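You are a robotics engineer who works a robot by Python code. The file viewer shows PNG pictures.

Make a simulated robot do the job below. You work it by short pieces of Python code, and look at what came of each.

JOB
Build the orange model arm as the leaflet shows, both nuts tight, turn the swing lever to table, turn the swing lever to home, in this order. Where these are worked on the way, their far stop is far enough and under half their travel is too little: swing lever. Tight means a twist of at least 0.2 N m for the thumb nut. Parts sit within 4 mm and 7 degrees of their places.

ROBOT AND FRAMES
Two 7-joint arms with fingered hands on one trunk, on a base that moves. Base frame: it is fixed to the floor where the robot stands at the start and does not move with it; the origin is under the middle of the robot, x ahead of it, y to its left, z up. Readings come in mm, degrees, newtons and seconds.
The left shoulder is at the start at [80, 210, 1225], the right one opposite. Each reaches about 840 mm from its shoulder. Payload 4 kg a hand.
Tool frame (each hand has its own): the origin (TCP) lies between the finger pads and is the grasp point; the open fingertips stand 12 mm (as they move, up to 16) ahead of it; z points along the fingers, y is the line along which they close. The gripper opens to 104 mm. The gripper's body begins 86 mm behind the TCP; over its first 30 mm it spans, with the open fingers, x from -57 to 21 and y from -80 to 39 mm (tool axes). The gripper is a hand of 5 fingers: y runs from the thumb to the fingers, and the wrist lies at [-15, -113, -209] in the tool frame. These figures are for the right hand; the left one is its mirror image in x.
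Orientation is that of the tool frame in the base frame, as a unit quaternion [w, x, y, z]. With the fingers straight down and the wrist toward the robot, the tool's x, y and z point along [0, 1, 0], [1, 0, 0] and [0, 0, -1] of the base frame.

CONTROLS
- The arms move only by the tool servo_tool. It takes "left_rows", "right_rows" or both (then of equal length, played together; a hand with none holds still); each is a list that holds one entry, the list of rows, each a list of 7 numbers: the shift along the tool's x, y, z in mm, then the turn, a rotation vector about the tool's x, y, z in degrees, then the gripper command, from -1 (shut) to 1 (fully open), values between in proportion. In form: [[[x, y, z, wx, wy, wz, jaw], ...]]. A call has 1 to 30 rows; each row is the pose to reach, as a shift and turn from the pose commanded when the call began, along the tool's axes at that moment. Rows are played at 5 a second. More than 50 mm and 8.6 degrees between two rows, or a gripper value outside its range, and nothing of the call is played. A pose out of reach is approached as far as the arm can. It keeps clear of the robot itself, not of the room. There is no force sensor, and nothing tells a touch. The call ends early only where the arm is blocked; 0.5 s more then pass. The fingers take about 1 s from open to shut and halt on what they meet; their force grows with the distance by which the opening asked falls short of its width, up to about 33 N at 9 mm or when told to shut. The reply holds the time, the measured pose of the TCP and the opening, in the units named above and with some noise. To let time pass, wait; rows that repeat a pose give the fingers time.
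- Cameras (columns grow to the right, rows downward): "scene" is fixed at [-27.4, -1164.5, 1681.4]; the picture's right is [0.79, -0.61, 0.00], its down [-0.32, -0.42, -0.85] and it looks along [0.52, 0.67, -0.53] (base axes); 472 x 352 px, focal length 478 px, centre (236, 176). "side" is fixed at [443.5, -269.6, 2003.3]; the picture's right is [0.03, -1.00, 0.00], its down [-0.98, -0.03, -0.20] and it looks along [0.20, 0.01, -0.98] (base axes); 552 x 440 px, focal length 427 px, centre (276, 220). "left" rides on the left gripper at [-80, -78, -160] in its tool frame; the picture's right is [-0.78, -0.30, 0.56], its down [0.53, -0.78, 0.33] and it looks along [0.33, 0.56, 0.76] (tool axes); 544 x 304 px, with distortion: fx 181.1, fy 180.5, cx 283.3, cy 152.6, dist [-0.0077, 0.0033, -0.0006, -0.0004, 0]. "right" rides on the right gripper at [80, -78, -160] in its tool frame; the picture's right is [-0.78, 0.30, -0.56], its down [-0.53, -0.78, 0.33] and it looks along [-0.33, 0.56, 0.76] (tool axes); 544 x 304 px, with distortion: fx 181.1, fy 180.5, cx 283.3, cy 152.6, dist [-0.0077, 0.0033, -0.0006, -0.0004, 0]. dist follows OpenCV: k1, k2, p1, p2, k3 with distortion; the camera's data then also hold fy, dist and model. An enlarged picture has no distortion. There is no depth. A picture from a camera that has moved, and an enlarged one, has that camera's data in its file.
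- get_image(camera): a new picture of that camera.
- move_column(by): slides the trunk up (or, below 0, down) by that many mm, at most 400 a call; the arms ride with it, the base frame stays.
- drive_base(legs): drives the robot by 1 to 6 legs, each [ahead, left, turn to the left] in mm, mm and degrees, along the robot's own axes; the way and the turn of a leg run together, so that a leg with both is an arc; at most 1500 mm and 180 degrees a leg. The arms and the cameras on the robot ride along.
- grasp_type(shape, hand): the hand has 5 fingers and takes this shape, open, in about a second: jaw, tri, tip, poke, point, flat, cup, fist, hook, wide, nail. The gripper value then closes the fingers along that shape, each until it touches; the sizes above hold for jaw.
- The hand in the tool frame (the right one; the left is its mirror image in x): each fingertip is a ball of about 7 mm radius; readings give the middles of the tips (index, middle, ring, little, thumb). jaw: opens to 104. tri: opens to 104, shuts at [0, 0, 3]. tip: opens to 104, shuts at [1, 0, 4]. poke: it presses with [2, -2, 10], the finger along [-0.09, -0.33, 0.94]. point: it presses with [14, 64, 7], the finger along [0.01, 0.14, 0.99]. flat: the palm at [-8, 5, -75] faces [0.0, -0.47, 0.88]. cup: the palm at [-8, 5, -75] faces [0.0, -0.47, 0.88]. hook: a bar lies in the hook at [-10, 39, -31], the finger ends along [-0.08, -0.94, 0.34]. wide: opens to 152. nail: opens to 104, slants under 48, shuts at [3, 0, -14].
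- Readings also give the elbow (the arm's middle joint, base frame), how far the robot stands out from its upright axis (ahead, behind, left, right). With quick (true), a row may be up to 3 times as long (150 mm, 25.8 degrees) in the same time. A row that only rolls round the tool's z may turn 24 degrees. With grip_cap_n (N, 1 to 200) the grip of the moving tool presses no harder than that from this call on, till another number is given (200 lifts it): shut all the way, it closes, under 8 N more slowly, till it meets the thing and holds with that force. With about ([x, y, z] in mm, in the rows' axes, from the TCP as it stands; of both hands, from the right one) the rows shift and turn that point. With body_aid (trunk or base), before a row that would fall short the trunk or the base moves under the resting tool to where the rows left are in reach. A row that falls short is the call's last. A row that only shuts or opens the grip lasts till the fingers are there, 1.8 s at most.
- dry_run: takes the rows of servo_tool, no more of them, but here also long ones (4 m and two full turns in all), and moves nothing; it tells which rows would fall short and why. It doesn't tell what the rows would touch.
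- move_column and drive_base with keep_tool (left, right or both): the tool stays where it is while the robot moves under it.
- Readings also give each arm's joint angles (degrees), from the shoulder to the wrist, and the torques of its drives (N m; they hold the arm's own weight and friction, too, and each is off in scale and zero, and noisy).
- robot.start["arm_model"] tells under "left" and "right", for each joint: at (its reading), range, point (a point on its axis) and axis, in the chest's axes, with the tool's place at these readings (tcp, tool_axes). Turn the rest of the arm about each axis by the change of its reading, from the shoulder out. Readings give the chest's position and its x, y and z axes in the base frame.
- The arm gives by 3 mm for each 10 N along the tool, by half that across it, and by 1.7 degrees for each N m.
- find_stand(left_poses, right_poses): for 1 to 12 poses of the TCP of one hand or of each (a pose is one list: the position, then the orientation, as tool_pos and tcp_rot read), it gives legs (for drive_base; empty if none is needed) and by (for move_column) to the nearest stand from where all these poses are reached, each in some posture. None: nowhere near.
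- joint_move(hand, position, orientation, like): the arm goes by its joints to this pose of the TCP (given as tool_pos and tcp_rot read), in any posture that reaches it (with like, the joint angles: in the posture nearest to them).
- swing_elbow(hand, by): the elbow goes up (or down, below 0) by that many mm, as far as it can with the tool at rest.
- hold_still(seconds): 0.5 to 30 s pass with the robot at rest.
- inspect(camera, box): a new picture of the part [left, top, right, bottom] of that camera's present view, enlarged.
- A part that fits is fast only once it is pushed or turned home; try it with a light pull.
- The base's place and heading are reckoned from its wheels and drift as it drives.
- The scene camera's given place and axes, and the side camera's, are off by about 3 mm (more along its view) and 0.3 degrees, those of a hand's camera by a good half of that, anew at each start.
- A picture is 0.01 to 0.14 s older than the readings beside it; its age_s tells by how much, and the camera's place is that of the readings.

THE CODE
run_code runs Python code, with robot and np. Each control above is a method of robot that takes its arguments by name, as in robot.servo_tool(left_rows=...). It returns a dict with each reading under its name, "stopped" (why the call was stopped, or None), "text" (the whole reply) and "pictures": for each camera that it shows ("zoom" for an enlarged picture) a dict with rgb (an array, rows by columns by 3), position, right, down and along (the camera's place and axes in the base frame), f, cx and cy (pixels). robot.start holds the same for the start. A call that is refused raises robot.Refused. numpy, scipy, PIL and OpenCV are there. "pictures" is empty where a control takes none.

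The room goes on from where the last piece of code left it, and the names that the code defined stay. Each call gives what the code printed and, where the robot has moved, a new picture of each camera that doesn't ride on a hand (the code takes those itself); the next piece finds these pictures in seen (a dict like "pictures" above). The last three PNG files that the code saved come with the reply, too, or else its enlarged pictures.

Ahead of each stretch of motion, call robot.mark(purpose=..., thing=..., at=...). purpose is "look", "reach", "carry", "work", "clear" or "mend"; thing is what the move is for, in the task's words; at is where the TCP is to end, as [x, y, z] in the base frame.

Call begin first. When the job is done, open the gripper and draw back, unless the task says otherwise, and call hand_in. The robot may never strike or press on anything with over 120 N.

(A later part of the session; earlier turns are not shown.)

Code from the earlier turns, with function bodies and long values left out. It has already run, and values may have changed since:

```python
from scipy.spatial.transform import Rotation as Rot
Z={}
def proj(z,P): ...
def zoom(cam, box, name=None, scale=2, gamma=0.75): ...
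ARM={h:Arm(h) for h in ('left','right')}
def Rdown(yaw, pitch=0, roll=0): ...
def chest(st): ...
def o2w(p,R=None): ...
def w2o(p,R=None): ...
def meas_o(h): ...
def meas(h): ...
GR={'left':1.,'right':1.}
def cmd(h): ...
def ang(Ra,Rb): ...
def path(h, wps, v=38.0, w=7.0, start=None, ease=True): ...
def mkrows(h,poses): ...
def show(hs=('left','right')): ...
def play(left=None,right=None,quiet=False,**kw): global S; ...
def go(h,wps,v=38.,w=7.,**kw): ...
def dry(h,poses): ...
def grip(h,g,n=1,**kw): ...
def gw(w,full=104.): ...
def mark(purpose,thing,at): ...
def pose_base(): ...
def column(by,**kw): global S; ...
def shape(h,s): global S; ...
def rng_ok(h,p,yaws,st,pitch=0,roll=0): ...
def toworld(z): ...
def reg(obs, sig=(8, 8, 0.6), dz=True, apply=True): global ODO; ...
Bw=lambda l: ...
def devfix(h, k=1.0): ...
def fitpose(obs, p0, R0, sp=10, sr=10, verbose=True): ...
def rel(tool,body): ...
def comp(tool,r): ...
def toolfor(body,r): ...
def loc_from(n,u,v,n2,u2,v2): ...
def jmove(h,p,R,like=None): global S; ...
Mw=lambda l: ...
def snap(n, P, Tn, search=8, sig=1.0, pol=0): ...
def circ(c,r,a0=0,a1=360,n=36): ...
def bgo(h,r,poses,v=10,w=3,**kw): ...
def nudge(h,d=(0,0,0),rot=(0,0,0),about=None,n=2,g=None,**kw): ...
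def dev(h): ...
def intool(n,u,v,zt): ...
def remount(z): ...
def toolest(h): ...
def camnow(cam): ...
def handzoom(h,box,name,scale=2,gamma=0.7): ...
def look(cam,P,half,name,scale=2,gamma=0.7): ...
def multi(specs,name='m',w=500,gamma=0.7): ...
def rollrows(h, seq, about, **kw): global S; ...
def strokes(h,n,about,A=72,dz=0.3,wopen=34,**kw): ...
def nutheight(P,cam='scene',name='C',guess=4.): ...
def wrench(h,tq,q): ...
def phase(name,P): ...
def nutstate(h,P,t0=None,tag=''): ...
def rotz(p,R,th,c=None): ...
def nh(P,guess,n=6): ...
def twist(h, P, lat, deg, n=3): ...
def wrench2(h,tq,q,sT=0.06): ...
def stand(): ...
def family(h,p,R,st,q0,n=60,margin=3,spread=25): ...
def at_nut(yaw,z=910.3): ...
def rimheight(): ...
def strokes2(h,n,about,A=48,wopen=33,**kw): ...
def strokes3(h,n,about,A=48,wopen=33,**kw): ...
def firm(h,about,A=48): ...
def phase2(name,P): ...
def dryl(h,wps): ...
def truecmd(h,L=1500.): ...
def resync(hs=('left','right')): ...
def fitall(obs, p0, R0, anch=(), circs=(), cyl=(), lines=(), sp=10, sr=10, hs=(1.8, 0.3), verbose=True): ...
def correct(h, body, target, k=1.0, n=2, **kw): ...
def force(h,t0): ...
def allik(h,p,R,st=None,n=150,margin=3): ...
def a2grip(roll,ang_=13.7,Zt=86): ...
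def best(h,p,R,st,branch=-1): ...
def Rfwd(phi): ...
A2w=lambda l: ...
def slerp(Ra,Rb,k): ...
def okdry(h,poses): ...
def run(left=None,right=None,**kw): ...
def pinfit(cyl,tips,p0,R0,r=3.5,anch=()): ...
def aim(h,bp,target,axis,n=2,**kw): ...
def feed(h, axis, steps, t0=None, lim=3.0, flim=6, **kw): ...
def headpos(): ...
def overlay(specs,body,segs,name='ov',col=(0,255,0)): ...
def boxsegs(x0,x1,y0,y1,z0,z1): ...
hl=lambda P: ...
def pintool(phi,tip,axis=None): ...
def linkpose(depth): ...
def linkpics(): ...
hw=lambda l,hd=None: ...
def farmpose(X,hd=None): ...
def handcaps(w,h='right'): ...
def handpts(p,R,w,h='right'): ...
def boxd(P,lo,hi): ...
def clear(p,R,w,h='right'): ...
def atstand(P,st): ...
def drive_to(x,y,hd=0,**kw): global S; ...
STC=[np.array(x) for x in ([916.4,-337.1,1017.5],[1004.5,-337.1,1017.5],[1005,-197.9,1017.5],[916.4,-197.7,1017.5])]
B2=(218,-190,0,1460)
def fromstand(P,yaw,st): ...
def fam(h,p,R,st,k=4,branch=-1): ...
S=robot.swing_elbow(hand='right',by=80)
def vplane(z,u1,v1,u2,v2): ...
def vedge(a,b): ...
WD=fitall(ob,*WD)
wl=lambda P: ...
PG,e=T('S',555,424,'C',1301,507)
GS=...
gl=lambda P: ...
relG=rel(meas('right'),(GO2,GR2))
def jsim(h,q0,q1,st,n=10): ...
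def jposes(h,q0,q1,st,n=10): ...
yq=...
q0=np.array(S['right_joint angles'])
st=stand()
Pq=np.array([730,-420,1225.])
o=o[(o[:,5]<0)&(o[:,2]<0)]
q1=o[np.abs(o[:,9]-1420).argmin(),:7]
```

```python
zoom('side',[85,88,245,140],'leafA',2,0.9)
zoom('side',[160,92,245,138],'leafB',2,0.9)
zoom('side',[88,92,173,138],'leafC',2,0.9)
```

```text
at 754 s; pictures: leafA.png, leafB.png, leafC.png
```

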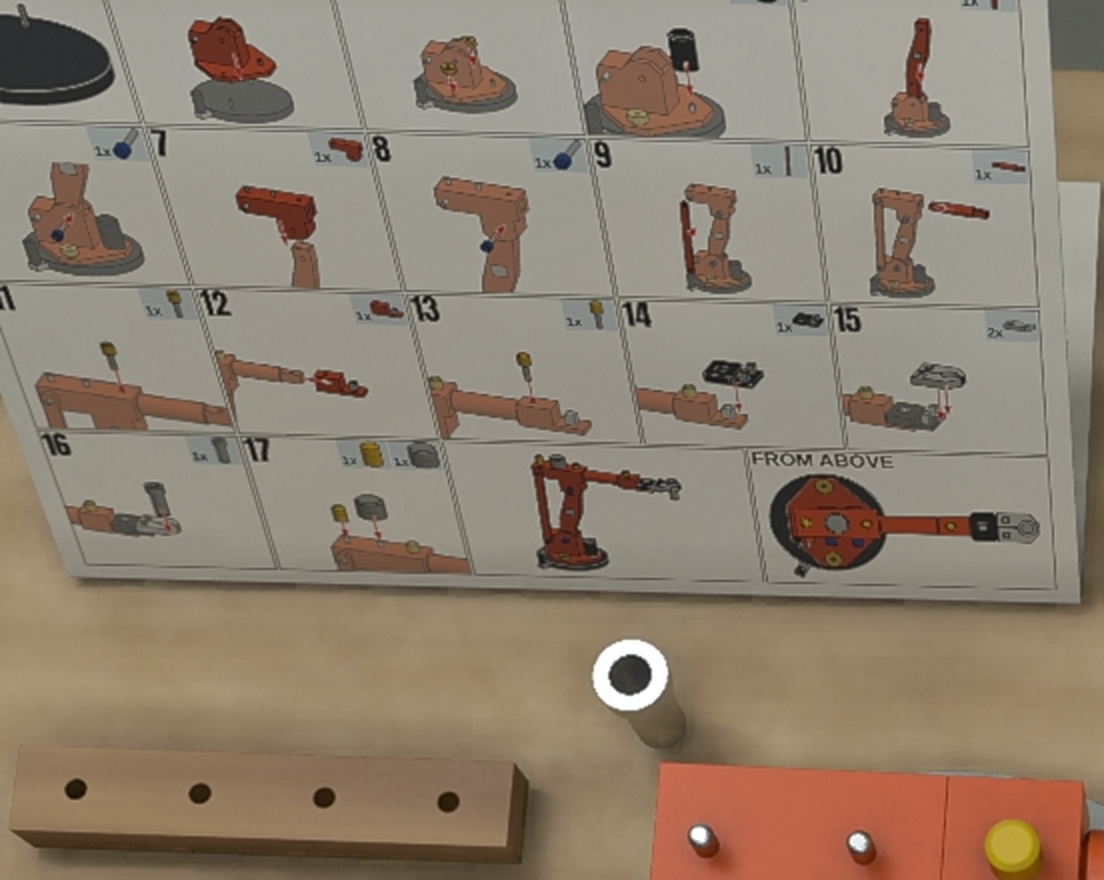

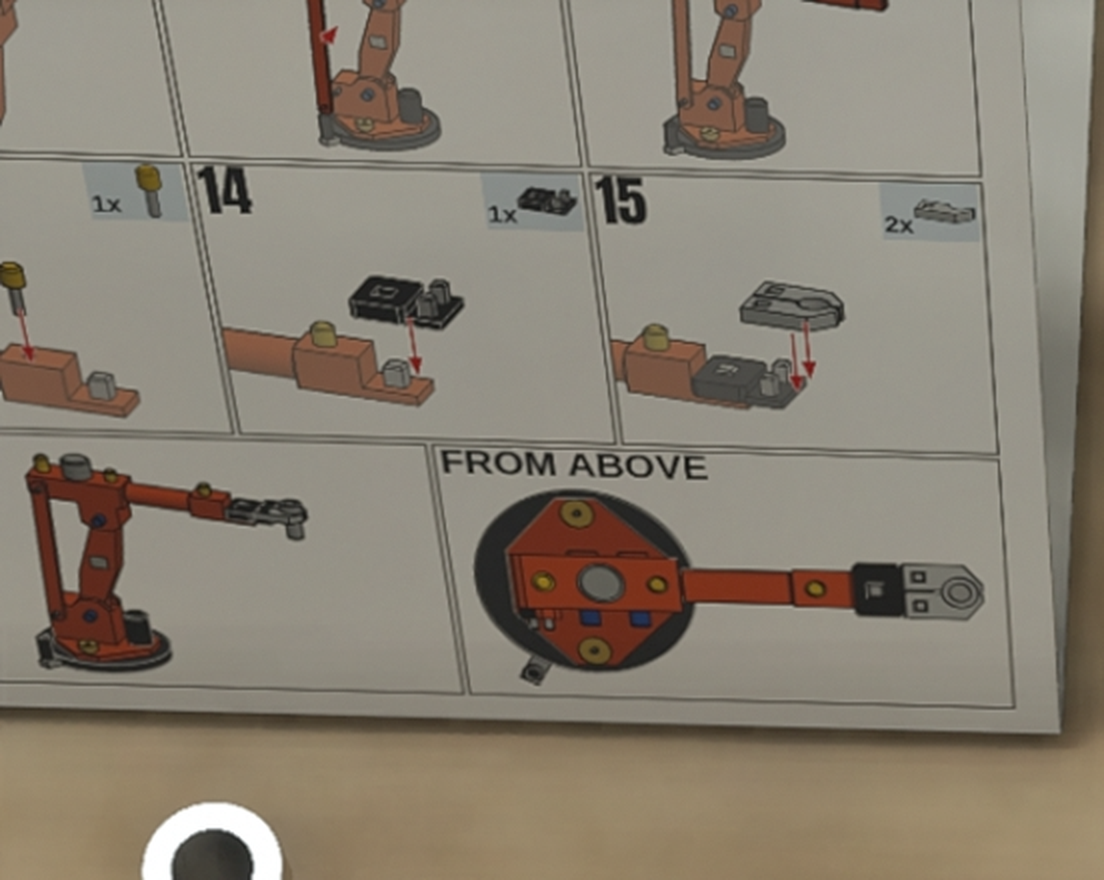

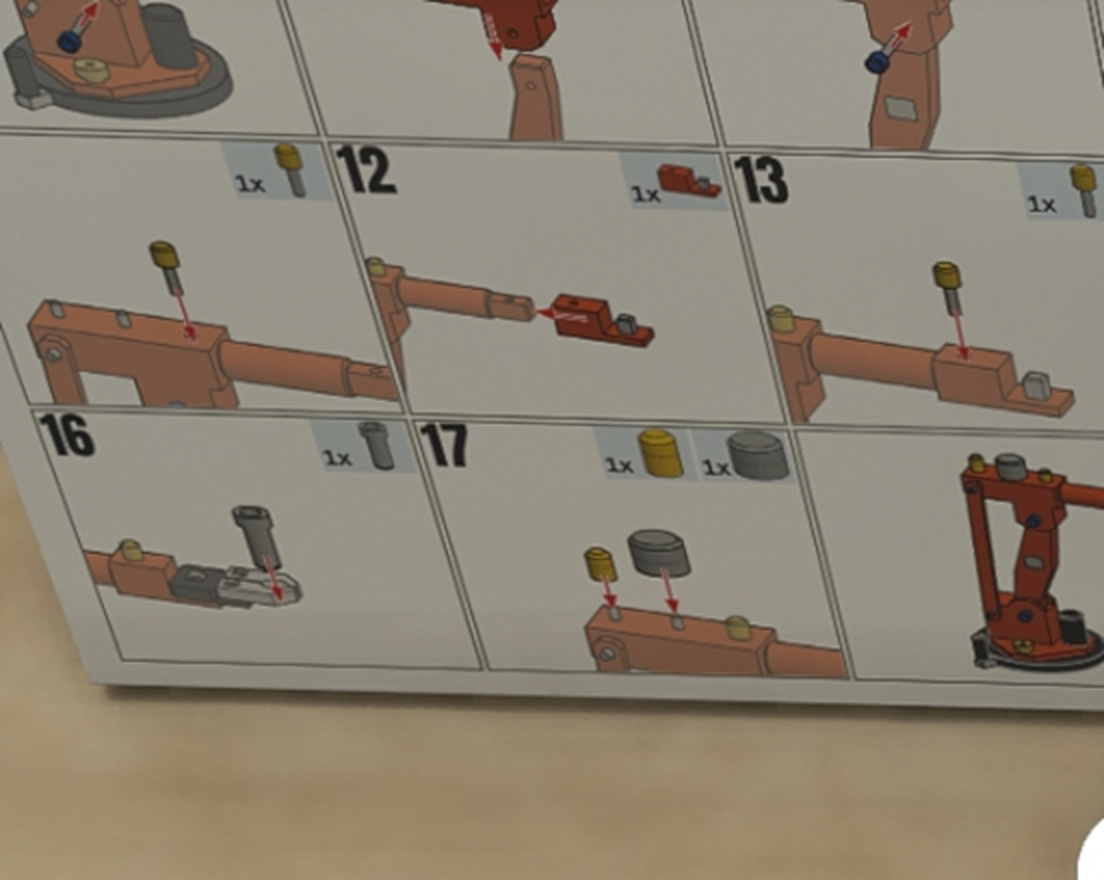

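```python
done=False
for Pq,zel in ((np.array([715,-400,1225.]),1420),(np.array([730,-420,1225.]),1420),(np.array([730,-420,1225.]),1360),(np.array([760,-450,1210.]),1400)):
    o=allik('right',Pq,Rdown(0),st,n=200); o=o[(o[:,5]<0)&(o[:,2]<0)]
    q1=o[np.abs(o[:,9]-zel).argmin(),:7]
    try:
        jmove('right',Pq,Rdown(0),like=q1); done=True; break
    except robot.Refused as e: print(Pq,q1.round(),e)
print(S['right_fingertips'])
```

```text
[ 715. -400. 1225.] [ 60.  83. -90. 110.  53. -69.  55.] it found no way there; nothing moved
[ 730. -420. 1225.] [ 61.  78. -86. 107.  53. -71.  48.] it found no way there; nothing moved
[ 730. -420. 1225.] [ 60.  71. -81. 107.  49. -77.  43.] it found no way there; nothing moved
[ 760. -450. 1210.] [ 62.  79. -89.  98.  56. -63.  42.] it found no way there; nothing moved
[[8.0, 29.0, 3.5], [-8.8, 30.2, 4.1], [-26.1, -4.9, -65.2], [-36.9, -5.7, -71.4], [-0.2, -31.3, 2.9]]
at 754 s; pictures: scene, side
```

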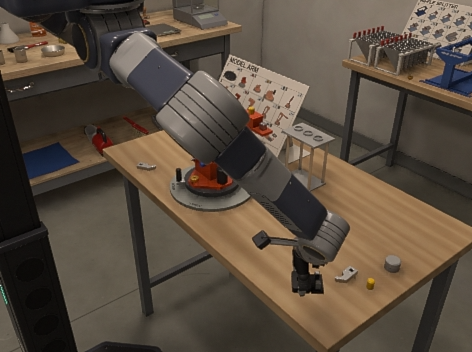

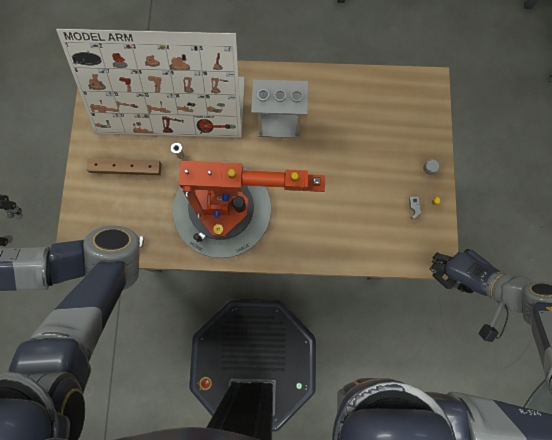

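```python
def jrows(h,q0,q1,st,n):
    c,Rz=chest(st); w=np.ones(n); w[0]=w[-1]=0.5; u=np.r_[0,np.cumsum(w)/w.sum()]
    qs=np.radians(q0[None]+(np.array(q1)-q0)[None]*u[:,None]); p,R,A,P=ARM[h].fk(qs)
    return [(Rz@p[i]+c,Rz@R[i]) for i in range(n+1)],u
def jpath(h,q1,Pt,Rt,n):
    ps,u=jrows(h,np.array(S[h+'_joint angles']),q1,stand(),n); p0,R0=cmd(h)
    d0=p0-ps[0][0]; r0=Rot.from_matrix(R0@ps[0][1].T).as_rotvec(); d1=Pt-ps[-1][0]; r1=Rot.from_matrix(Rt@ps[-1][1].T).as_rotvec()
    return [(p+d0*(1-x)+d1*x,Rot.from_rotvec(r0*(1-x)+r1*x).as_matrix()@R,GR[h]) for (p,R),x in zip(ps[1:],u[1:])]
for Pq in (np.array([705,-375,1225.]),np.array([715,-400,1225.])):
    o=allik('right',Pq,Rdown(0),st,n=300); o=o[(o[:,5]<0)&(o[:,2]<0)]
    for zel in (1280,1320,1360,1400,1440):
        q1=o[np.abs(o[:,9]-zel).argmin(),:7]
        r=jpath('right',q1,Pq,Rdown(0),16)
        print(Pq,q1.round(),dry('right',r).split('\n')[0][:160], np.round(r[7][0]))
```

```text
[ 705. -375. 1225.] [ 51.  53. -68. 113.  34. -93.  39.] every row is in reach [ 827. -516. 1151.]
[ 705. -375. 1225.] [ 55.  64. -77. 113.  41. -86.  48.] every row is in reach [ 813. -533. 1143.]
[ 705. -375. 1225.] [ 56.  71. -83. 113.  46. -81.  53.] every row is in reach [ 805. -541. 1142.]
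[ 705. -375. 1225.] [ 57.  79. -88. 113.  50. -75.  59.] every row is in reach [ 797. -549. 1144.]
[ 705. -375. 1225.] [ 56.  88. -94. 113.  54. -68.  64.] every row is in reach [ 791. -554. 1147.]
[ 715. -400. 1225.] [ 54.  53. -66. 110.  36. -91.  34.] every row is in reach [ 829. -537. 1153.]
[ 715. -400. 1225.] [ 58.  63. -76. 110.  43. -84.  42.] every row is in reach [ 813. -553. 1145.]
[ 715. -400. 1225.] [ 59.  71. -82. 110.  47. -78.  48.] every row is in reach [ 804. -562. 1143.]
[ 715. -400. 1225.] [ 60.  79. -88. 110.  52. -72.  53.] every row is in reach [ 796. -570. 1144.]
[ 715. -400. 1225.] [ 60.  84. -91. 110.  54. -68.  56.] right hand would fall short: row 13 (row 13: the arm would meet the robot's body; short by 20.0 mm and 3.0 degrees; another posture of the arm reaches the last  [ 791. -573. 1146.]
at 754 s; pictures: scene, side
```

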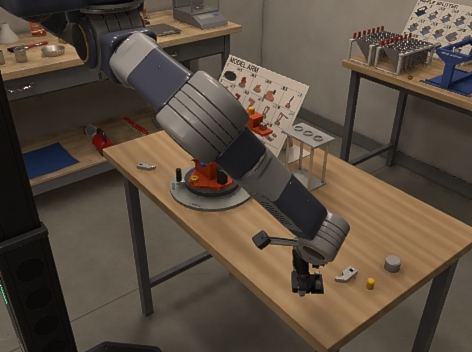

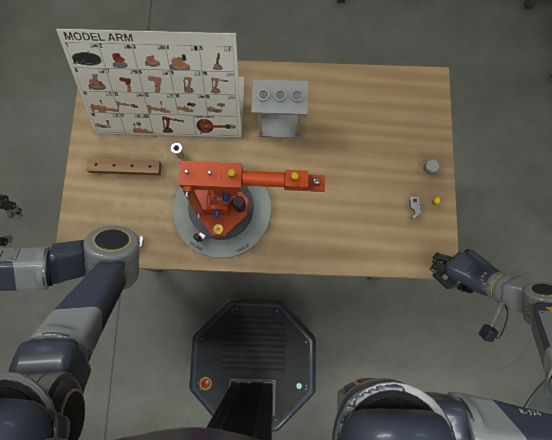

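```python
Pq=np.array([705,-368,1222.])
o=allik('right',Pq,Rdown(0),st,n=300); o=o[(o[:,5]<0)&(o[:,2]<0)]
q1=o[np.abs(o[:,9]-1340).argmin(),:7]
for n in range(14,30):
    r=jpath('right',q1,Pq,Rdown(0),n); pr=[cmd('right')]+r
    if all(np.linalg.norm(a[0]-b[0])<47 and ang(a[1],b[1])<8.0 for a,b in zip(pr[:-1],pr[1:])): break
print(n)
run(right=r)
print(S['right_fingertips'])
```

```text
23
right at [ 703.71 -368.88 1223.5 ] dev [-1.29 -0.88  1.5 ] rot [0.08 0.08 0.17] w 42.1 q [  54.  100. -102.  114.   58.  -60.   73.] el [ 476. -646. 1510.]
[[8.0, 29.0, 3.5], [-8.8, 30.2, 4.1], [-26.1, -4.9, -65.2], [-36.9, -5.7, -71.4], [-0.2, -31.3, 2.9]]
at 759 s; pictures: scene, side
```

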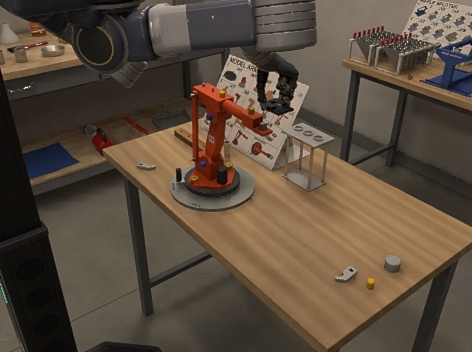

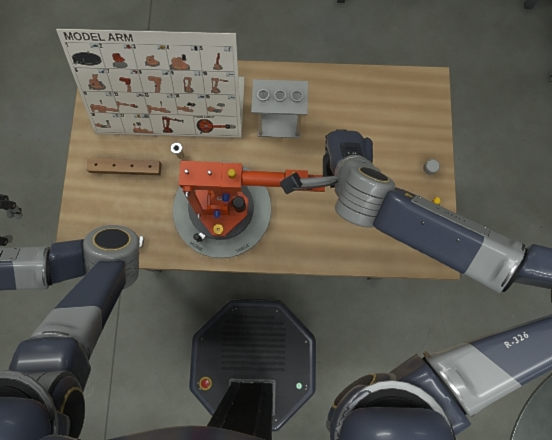

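```python
print(STC)
z=handzoom('right',[60,0,484,304],'rr',2,0.7)
for i,P in enumerate(STC if not isinstance(STC,dict) else STC.values()): print(i,P,proj(Z['rr'],P))
print(proj(Z['rr'],PG))
Gp=comp(meas('right'),relG)
multi([('scene',(Gp[0]+PG)/2,75,'a'),('side',(Gp[0]+PG)/2,75,'b'),('right',(Gp[0]+PG)/2,75,'c')],w=520)
```

```text
[array([ 916.4, -337.1, 1017.5]), array([1004.5, -337.1, 1017.5]), array([1005. , -197.9, 1017.5]), array([ 916.4, -197.7, 1017.5])]
0 [ 916.4 -337.1 1017.5] [502.15 244.87]
1 [1004.5 -337.1 1017.5] [526.98 201.77]
2 [1005.  -197.9 1017.5] [437.71 132.24]
3 [ 916.4 -197.7 1017.5] [399.07 172.04]
[481.82 380.94]
at 759 s; pictures: rr.png, m.png
```

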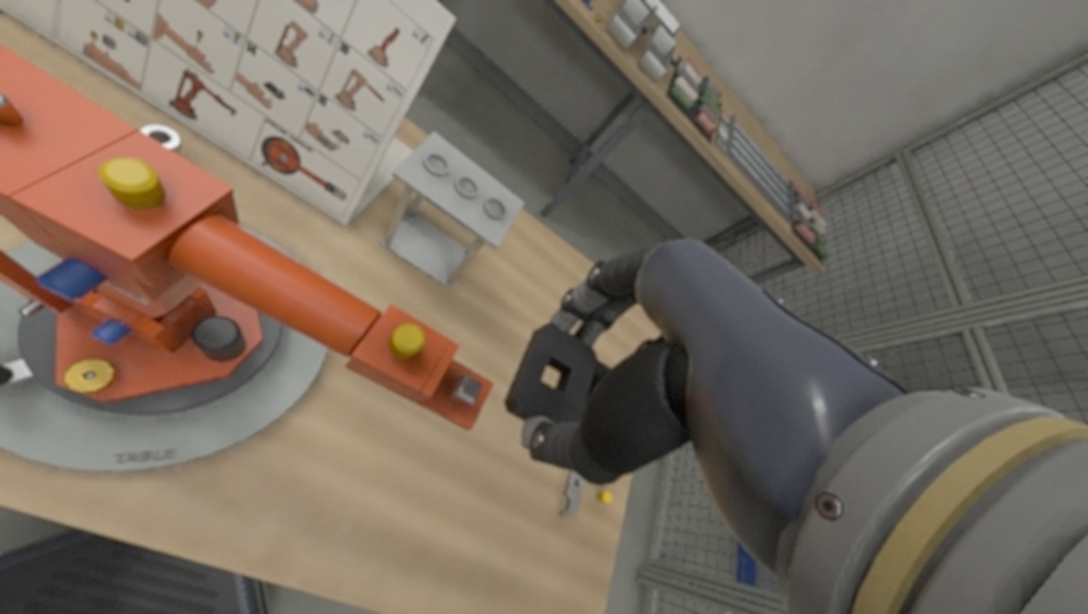

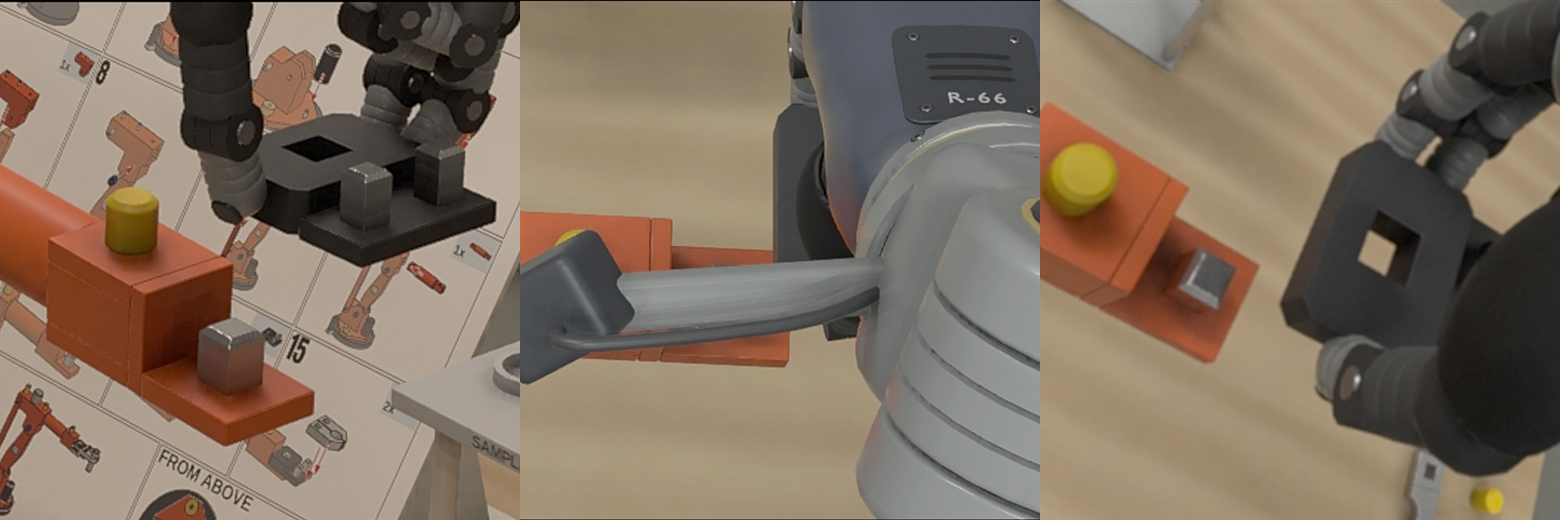

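```python
STm=np.mean(STC,0); YC=np.array([743.5,-706.2,873.]); 
multi([('right',STm,110,'r1'),('right',PG+[0,20,0],50,'r2'),('right',YC+[0,30,0],90,'r3')],w=520)
for n,Ps in (('r1',STC),('r2',[PG,WD[0]+WD[1]@np.array([28.1,17.2,0]),WD[0]+WD[1]@np.array([28.1,-17.2,0]),WD[0]+WD[1]@np.array([67,17.2,-25.8]),WD[0]+WD[1]@np.array([67,-17.2,-25.8])]),('r3',[YC,np.array([743.4,-647.6,862.9])])):
    for P in Ps: print(n,np.round(P,1),np.round(proj(Z[n],P),1))
```

```text
r1 [ 916.4 -337.1 1017.5] [356.6 428.4]
r1 [1004.5 -337.1 1017.5] [430.7 299.8]
r1 [1005.  -197.9 1017.5] [164.4  92.4]
r1 [ 916.4 -197.7 1017.5] [ 49.2 211.1]
r2 [ 701.3 -349.7 1162. ] [868.9 308.5]
r2 [ 718.8 -330.1 1170.4] [837.3 174.2]
r2 [ 684.4 -329.6 1170.2] [750.4 332. ]
r2 [ 718.5 -368.1 1143.4] [940.3 293.6]
r2 [ 684.1 -367.7 1143.2] [873.3 439.2]
r3 [ 743.5 -706.2  873. ] [1363.7  291.6]
r3 [ 743.4 -647.6  862.9] [1219.7  228.4]
at 759 s; pictures: m.png
```

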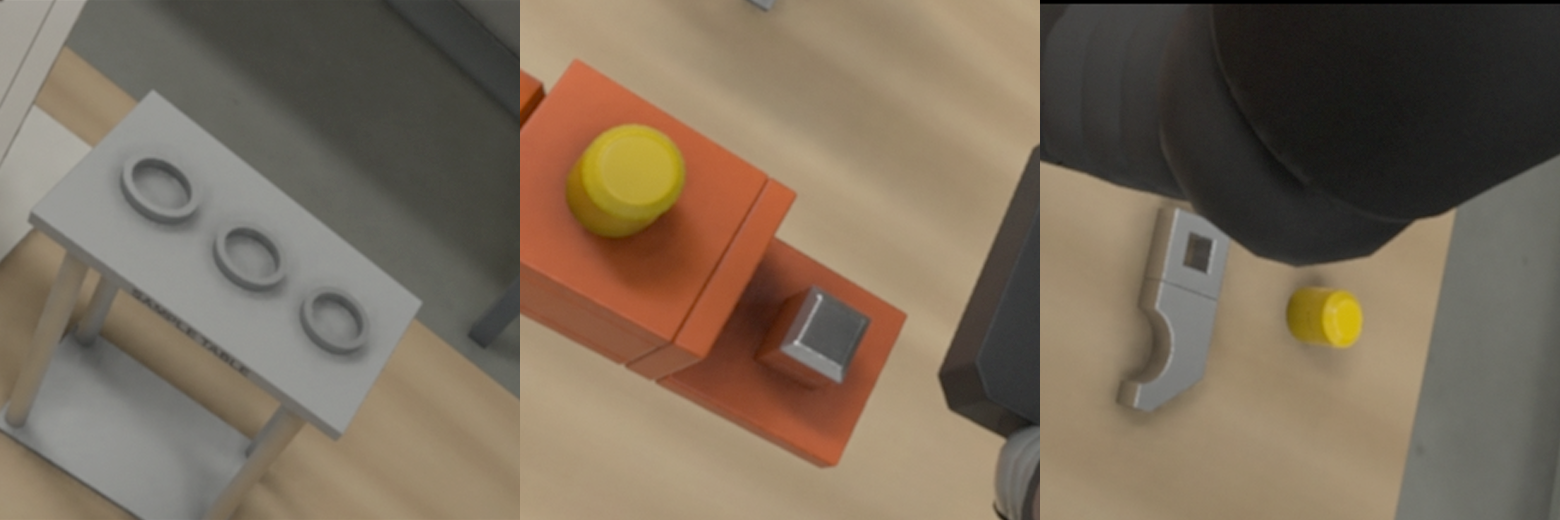

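```python
wl=lambda *a: WD[0]+WD[1]@np.array(a,float)
obs=[('r1',STC[0],342,432),('r1',STC[1],422,302),('r1',STC[2],153,90),('r1',STC[3],32,214),
('r2',PG,832,330),('r2',wl(28.1,17.2,0),797,195),('r2',wl(28.1,-17.2,0),702,359),('r2',wl(67,17.2,-25.8),908,315),('r2',wl(67,-17.2,-25.8),836,465),
('r3',YC,1343,319),('r3',np.array([743.4,-647.6,862.9]),1199,252)]
reg(obs)
print(np.round(stand(),1)); show()
Gp=comp(meas('right'),relG); print(Gp[0])
multi([('scene',Gp[0]+[0,-15,5],50,'a'),('scene',PG+[0,15,-10],50,'b'),('right',Gp[0]+[0,0,10],50,'c')],w=520)
WS=boxsegs(-17.7,28.1,-17.2,17.2,-31,0) if False else None
overlay(['a','b','c'],Gp,GS)
```

```text
ODO [  2.82 -11.42  -1.46  -1.  ] res mm [ 0.5  1.  -0.6  1.2 -0.7  1.5 -0.3 -0.4 -0.4 -0.   0.1 -0.7  0.1 -0.7 -0.  -0.5 -0.2 -0.3  1.7 -0.1  1.   0.6]
[ 219.3 -191.4    0.7 1456.4]
left at [ 589.17  273.49 1146.3 ] dev [ 1.66  1.83 -0.2 ] rot [-0.02 -0.03 -0.03] w 33.5 q [   5.   47.   76.  103.   -9. -111.  -86.] el [ 511.   24. 1245.]
right at [ 711.57 -374.25 1223.5 ] dev [-1.28 -0.89  1.5 ] rot [0.08 0.08 0.17] w 42.1 q [  54.  100. -102.  114.   58.  -60.   73.] el [ 476. -646. 1510.]
[ 710.54 -375.74 1212.8 ]
at 759 s; pictures: m.png, ov.png
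```

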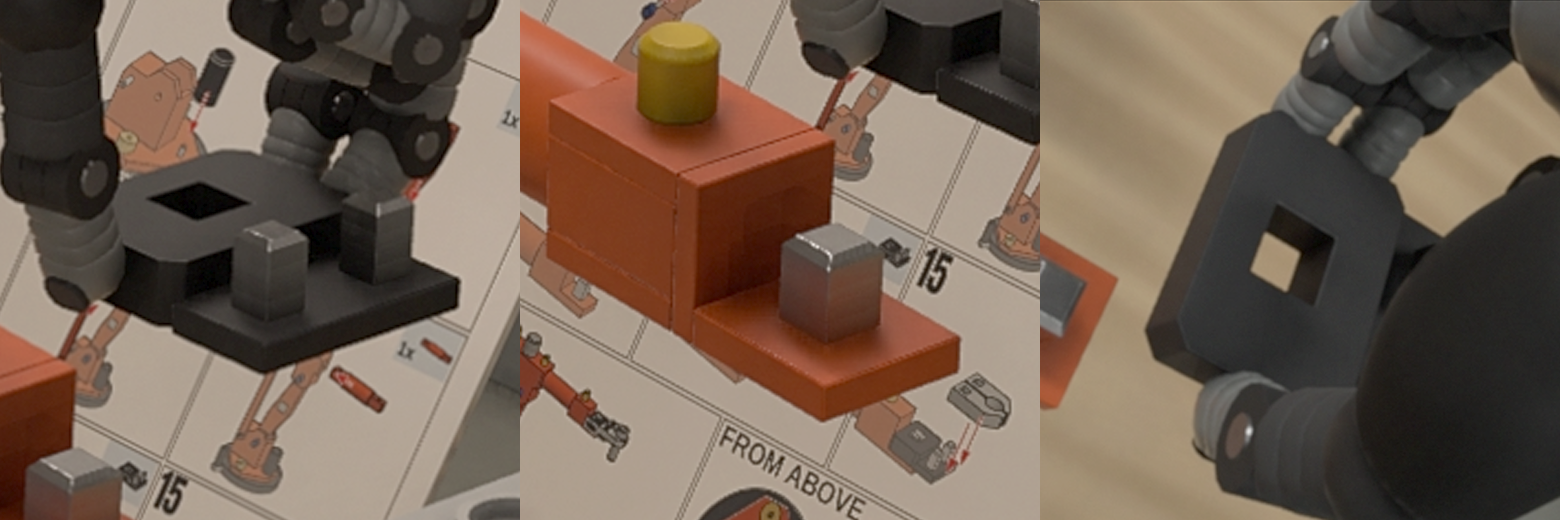

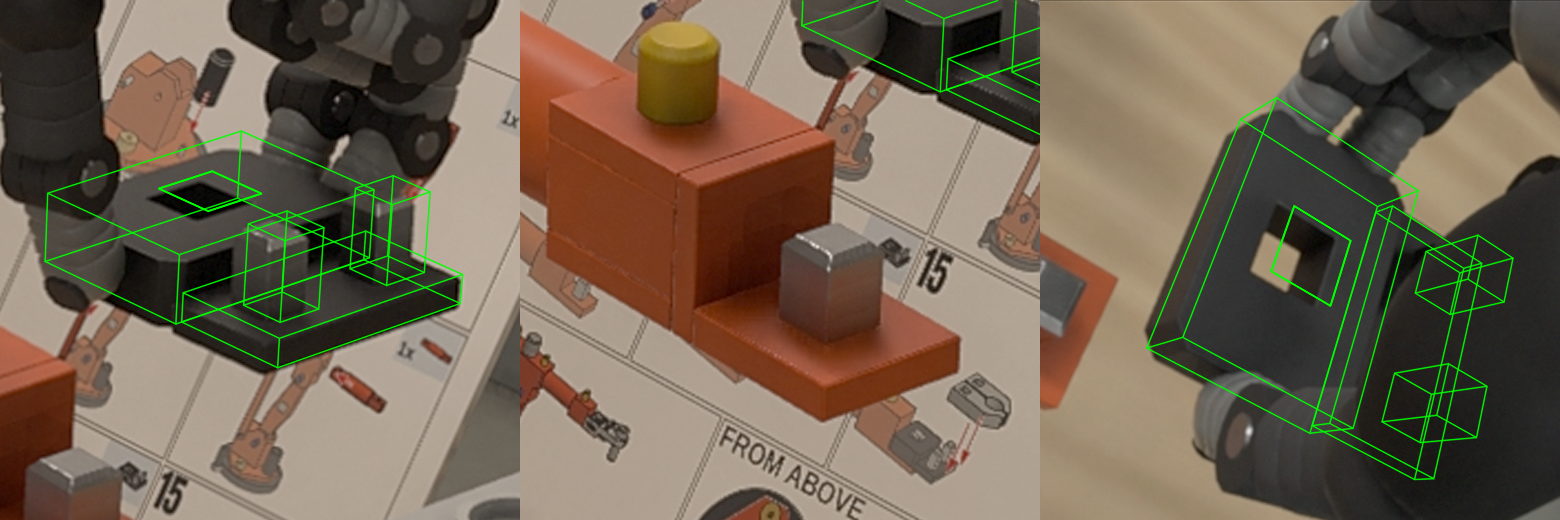

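```python
hq=7.25
ob=[('a',(-hq,-hq,14.2),150,202),('a',(-hq,hq,14.2),202,182),('a',(hq,hq,14.2),250,204),('a',(hq,-hq,14.2),197,221),
('a',(47,-25.7,6),268,342),('a',(47,-25.7,0),268,372),('a',(47,25.7,6),459,279),('a',(47,25.7,0),459,309),('a',(19,-25.7,6),173,303),
('a',(34.8,-14,22.5),268,232),('a',(34.8,14,22.5),378,203),
('c',(-hq,hq,14.2),1281,202),('c',(hq,hq,14.2),1336,236),('c',(hq,-hq,14.2),1315,305),('c',(-hq,-hq,14.2),1257,270)]
an=[o for o in obs if o[0]=='r2']
Gf=fitall(ob,Gp[0],Gp[1],anch=an)
print(Gf[0],np.degrees(Rot.from_matrix(Gf[1]).as_euler('ZYX')), np.degrees(Rot.from_matrix(WD[1]).as_euler('ZYX')))
# check wrist in scene
Wf=fitall([('b',(28.1,-17.2,0),696,184),('b',(28.1,17.2,0),834,138),('b',(-17.7,-17.2,0),549,100),('b',(67,-17.2,-25.8),825,388),('b',(67,17.2,-25.8),960,338),('b',(28.1,-17.2,-25.8),694,307)],WD[0],WD[1],sp=1.5,sr=1)
print(proj(Z['b'],PG))
overlay(['a','b','c'],Gf,GS)
```

```text
fit shift [-0.4   2.21 -3.12] rot [-2.05  0.66 -0.01] sd [0.39 0.41 0.31 0.57 0.59 0.46] 
 cams ['right'] [-1.18  0.16  1.09 -0.01  0.11  0.12] 
 res [-0.7 -0.3 -0.2  0.2  0.4 -0.   0.   0.  -0.1  0.5 -0.3  0.5  0.9  0.1  0.6  0.  -1.3 -0.2  0.7 -0.6  0.2 -1.6 -0.8  0.1  0.2  0.3  0.2 -0.1 -0.8 -0.1 -0.3  0.3  0.2 -0.4  0.3 -0.2  0.1 -0.1  0.
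  0.2]
[ 710.13 -373.54 1209.69] [-89.22  -1.96  -1.  ] [-90.74   1.86   0.36]
fit shift [-0.08  0.18  0.31] rot [ 0.25 -0.13  0.26] sd [0.91 1.05 0.68 0.53 0.71 0.58] 
 cams [] [] 
 res [ 0.3  0.5  0.3  0.3 -0.1 -0.1 -0.3 -0.2  0.2 -0.4 -0.3  0.1]
[832.81 239.39]
at 759 s; pictures: ov.png
```

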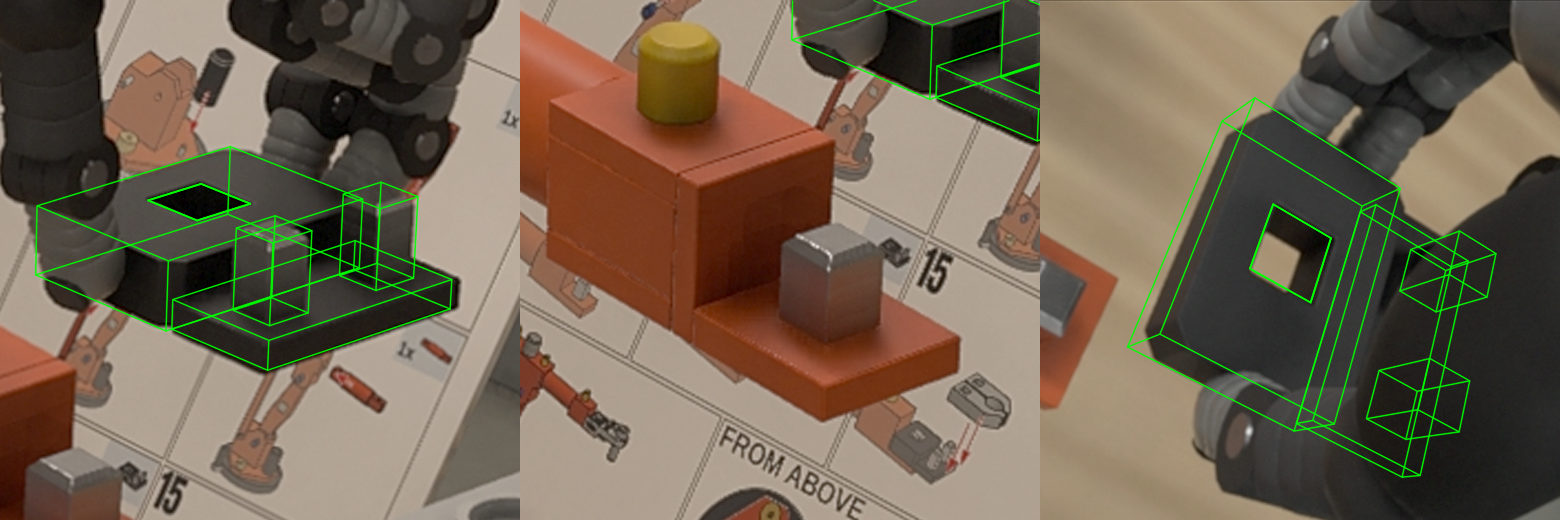

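```python
Gf=fitall([o for o in ob if abs(o[1][0])==hq],Gp[0],Gp[1],anch=an,sr=0.3)
print(Gf[0])
relG=rel(meas('right'),Gf)
WZ=WD[1][:,2]; print(WD[1].T@(PG-WD[0]))
tgt=(PG+WZ*13,WD[1])
pt,Rt=toolfor(tgt,relG)
run(right=path('right',[(pt,Rt,None,15)]))
Gp=comp(meas('right'),relG); print(Gp[0]-tgt[0])
multi([('scene',PG+[0,-8,10],50,'a'),('side',PG+[0,0,10],50,'b'),('right',PG+[0,10,10],50,'c')],w=520)
overlay(['a','b','c'],Gp,GS)
```

```text
fit shift [-0.16  2.46 -2.99] rot [-0.02 -0.    0.01] sd [0.38 0.38 0.32 0.3  0.3  0.29] 
 cams ['right'] [-0.92  0.12  0.74 -0.    0.09  0.15] 
 res [-0.5 -0.6  0.1 -0.2  0.7  0.1  0.2  0.3 -0.5  0.   0.2  0.3  0.2 -0.  -0.5 -0.1 -0.3  0.3  0.2 -0.3  0.3 -0.2  0.1 -0.1  0.   0.1]
[ 710.38 -373.28 1209.81]
[48.2  -0.09 -7.64]
right at [ 702.77 -350.82 1189.5 ] dev [0.56 0.73 0.81] rot [-0.17  0.33  0.25] w 42.1 q [  50.   93. -106.  115.   48.  -62.   82.] el [ 492. -636. 1478.]
[0.47 0.69 0.81]
at 760 s; pictures: scene, side, m.png, ov.png
```

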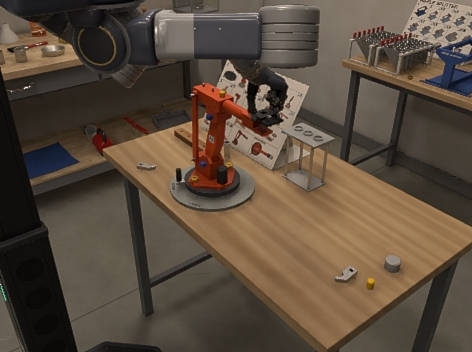

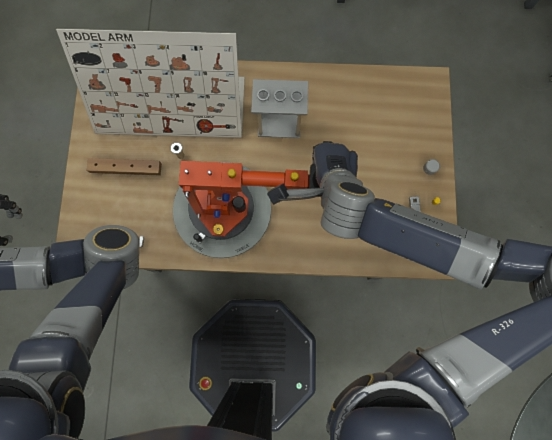

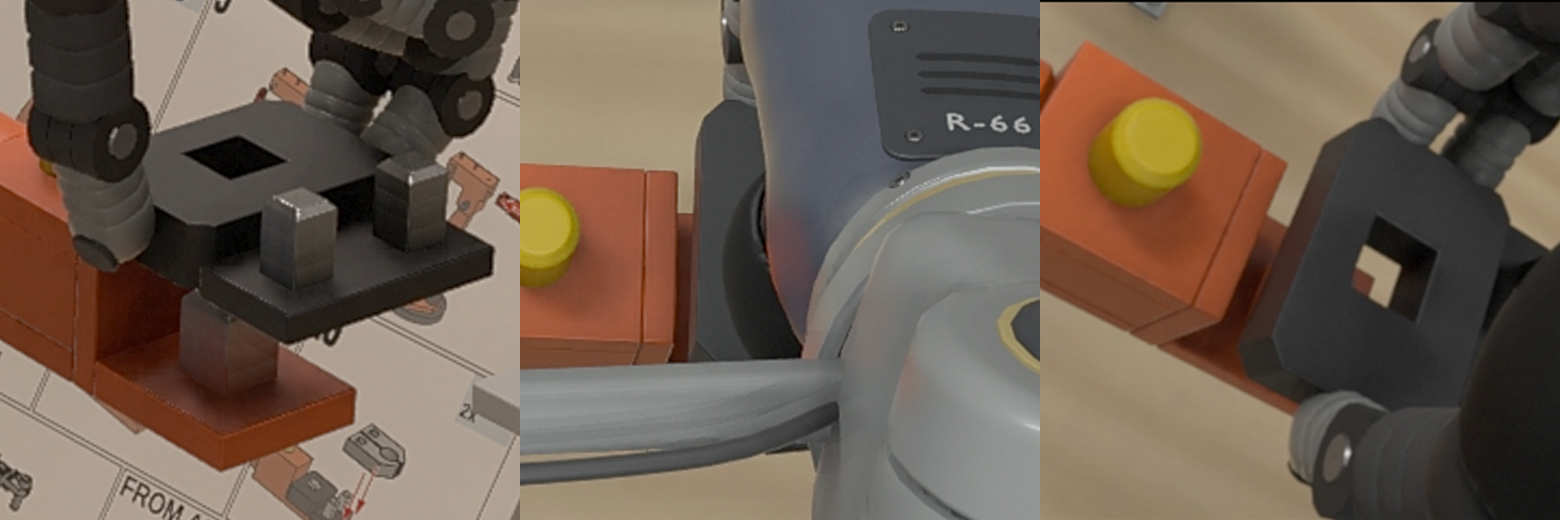

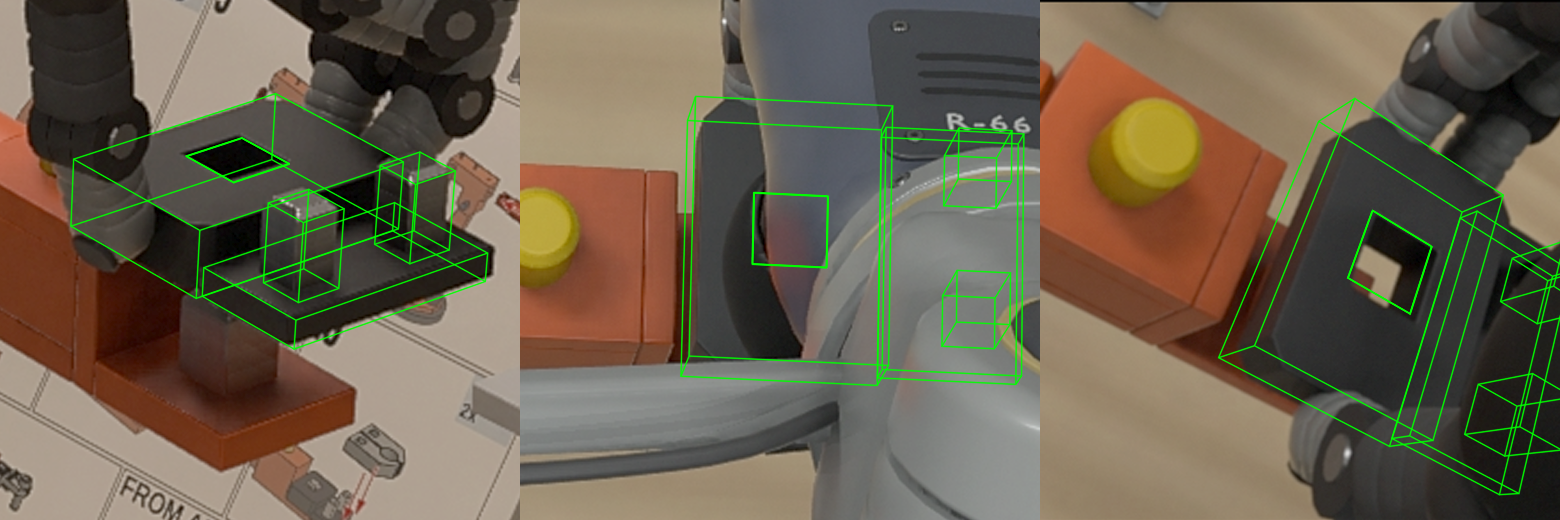

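```python
ob=[('a',(-hq,-hq,14.2),182,155),('a',(-hq,hq,14.2),240,135),('a',(hq,hq,14.2),288,160),('a',(hq,-hq,14.2),232,178),
('c',(-hq,hq,14.2),1378,215),('c',(hq,hq,14.2),1438,251),('c',(hq,-hq,14.2),1415,322),('c',(-hq,-hq,14.2),1352,286)]
an=[('c',wl(28.1,17.2,0),1288,162),('c',wl(28.1,-17.2,0),1191,336),('c',wl(-17.7,17.2,0),1089,41)]
Gf=fitall(ob,Gp[0],Gp[1],anch=an,sr=0.5)
print(Gf[0]-tgt[0], np.degrees(Rot.from_matrix(Gf[1]@WD[1].T).as_rotvec()))
print(WD[1].T@(Gf[0]-PG))
for l in [(67,-17.2,-25.8),(67,17.2,-25.8),(28.1,-17.2,-25.8)]: print(proj(Z['a'],wl(*l)))
```

```text
fit shift [-0.75 -0.26  0.98] rot [-0.11 -0.02  0.09] sd [0.44 0.45 0.36 0.5  0.48 0.46] 
 cams ['right'] [-0.38 -0.44  0.36  0.03 -0.03 -0.07] 
 res [ 0.1 -0.4 -0.  -0.2  0.2  0.1 -0.1  0.4 -0.2 -0.1  0.   0.2  0.2  0.1 -0.2 -0.1  0.1  0.7  5.2 -2.5 -0.6 -0.1]
[-0.28  0.43  1.79] [-0.28  0.32  0.34]
[-0.48 -0.27 14.78]
[221.39 437.95]
[356.5  388.81]
[ 93.96 360.78]
at 760 s; pictures: none, as the robot has not moved
```

```python
an[1]=('c',wl(28.1,-17.2,0),1222,318)
Gf=fitall(ob,Gp[0],Gp[1],anch=an,sr=0.5); print(WD[1].T@(Gf[0]-PG))
relG=rel(meas('right'),Gf)
correct('right',Gf,(PG+WZ*3,WD[1]),n=3)
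Gp=comp(meas('right'),relG); print(WD[1].T@(Gp[0]-PG))
multi([('scene',PG+[0,-8,2],45,'a'),('side',PG+[0,0,10],45,'b'),('right',PG+[0,10,5],45,'c')],w=520)
```

```text
fit shift [-1.22 -0.65  1.15] rot [-0.12 -0.05  0.08] sd [0.34 0.35 0.32 0.5  0.49 0.46] 
 cams ['right'] [-0.12 -0.42 -1.89 -0.03 -0.04 -0.01] 
 res [-0.  -0.3 -0.1 -0.1  0.1  0.2 -0.2  0.5 -0.1 -0.   0.1  0.1  0.2 -0.1  0.  -0.2  0.1  0.3 -0.2  0.  -0.2 -0.2]
[-0.09 -0.74 14.96]
right at [ 704.19 -349.95 1177.3 ] dev [1.23 1.39 0.55] rot [0.11 0.37 0.09] w 42.1 q [  50.   91. -107.  114.   45.  -61.   83.] el [ 494. -638. 1468.]
[-0.72  0.65  2.72]
at 761 s; pictures: scene, side, m.png
```

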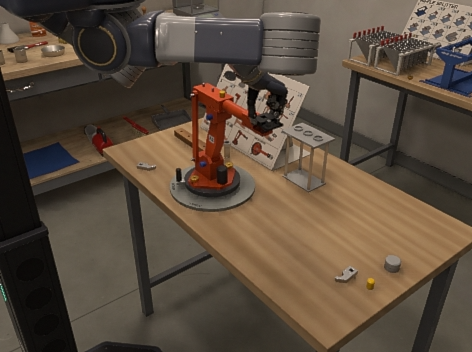

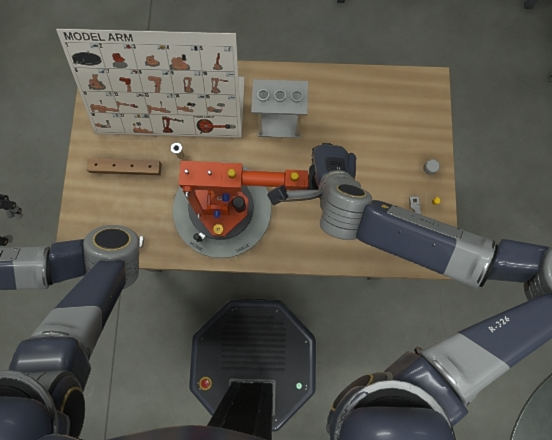

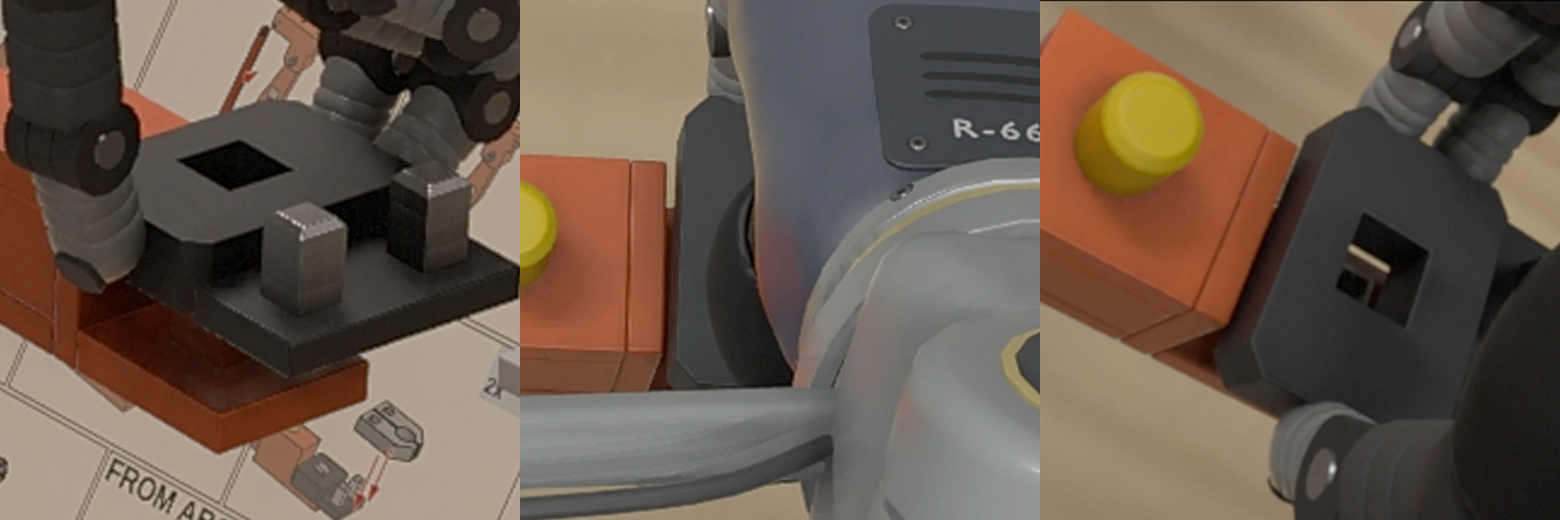

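```python
ob=[('a',(-hq,-hq,14.2),177,160),('a',(-hq,hq,14.2),240,140),('a',(hq,hq,14.2),294,169),('a',(hq,-hq,14.2),231,190),
('c',(-hq,hq,14.2),1364,212),('c',(hq,hq,14.2),1428,251),('c',(hq,-hq,14.2),1407,328),('c',(-hq,-hq,14.2),1336,288)]
an=[('c',wl(28.1,17.2,0),1297,146),('c',wl(28.1,-17.2,0),1226,323),('c',wl(-17.7,17.2,0),1070,10)]
Gf=fitall(ob,Gp[0],Gp[1],anch=an,sr=0.5); e=WD[1].T@(Gf[0]-PG); print(e)
if abs(e[0])<1.5 and abs(e[1])<1.5:
    relG=rel(meas('right'),Gf); t0=np.array(S['right_joint torques'])
    nudge('right',-WD[1]@np.array([e[0]*0.7,e[1]*0.7,e[2]+3]),n=3); print(force('right',t0))
    Gp=comp(meas('right'),relG); print(WD[1].T@(Gp[0]-PG))
    multi([('scene',PG+[0,-8,0],45,'a'),('side',PG+[0,0,10],45,'b'),('right',PG+[0,10,5],45,'c')],w=520)
```

```text
fit shift [ 0.15 -0.03 -0.07] rot [-0.08  0.08  0.12] sd [0.32 0.33 0.28 0.49 0.49 0.46] 
 cams ['right'] [-0.21 -0.61 -1.1   0.01 -0.01  0.1 ] 
 res [-0.1  0.   0.1 -0.2  0.1  0.1 -0.1  0.2 -0.1 -0.   0.3  0.1 -0.2 -0.1  0.1 -0.1  0.1  0.2 -0.1  0.  -0.1 -0.3]
[-0.69  0.8   2.65]
right at [ 702.77 -350.82 1171.  ] dev [ 0.34  0.81 -0.08] rot [0.1  0.21 0.08] w 42.1 q [  50.   90. -108.  114.   44.  -61.   83.] el [ 494. -641. 1464.]
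[-0.1   0.26 -0.45]
[ 0.4  -0.61 -3.61]
at 763 s; pictures: scene, side, m.png
```

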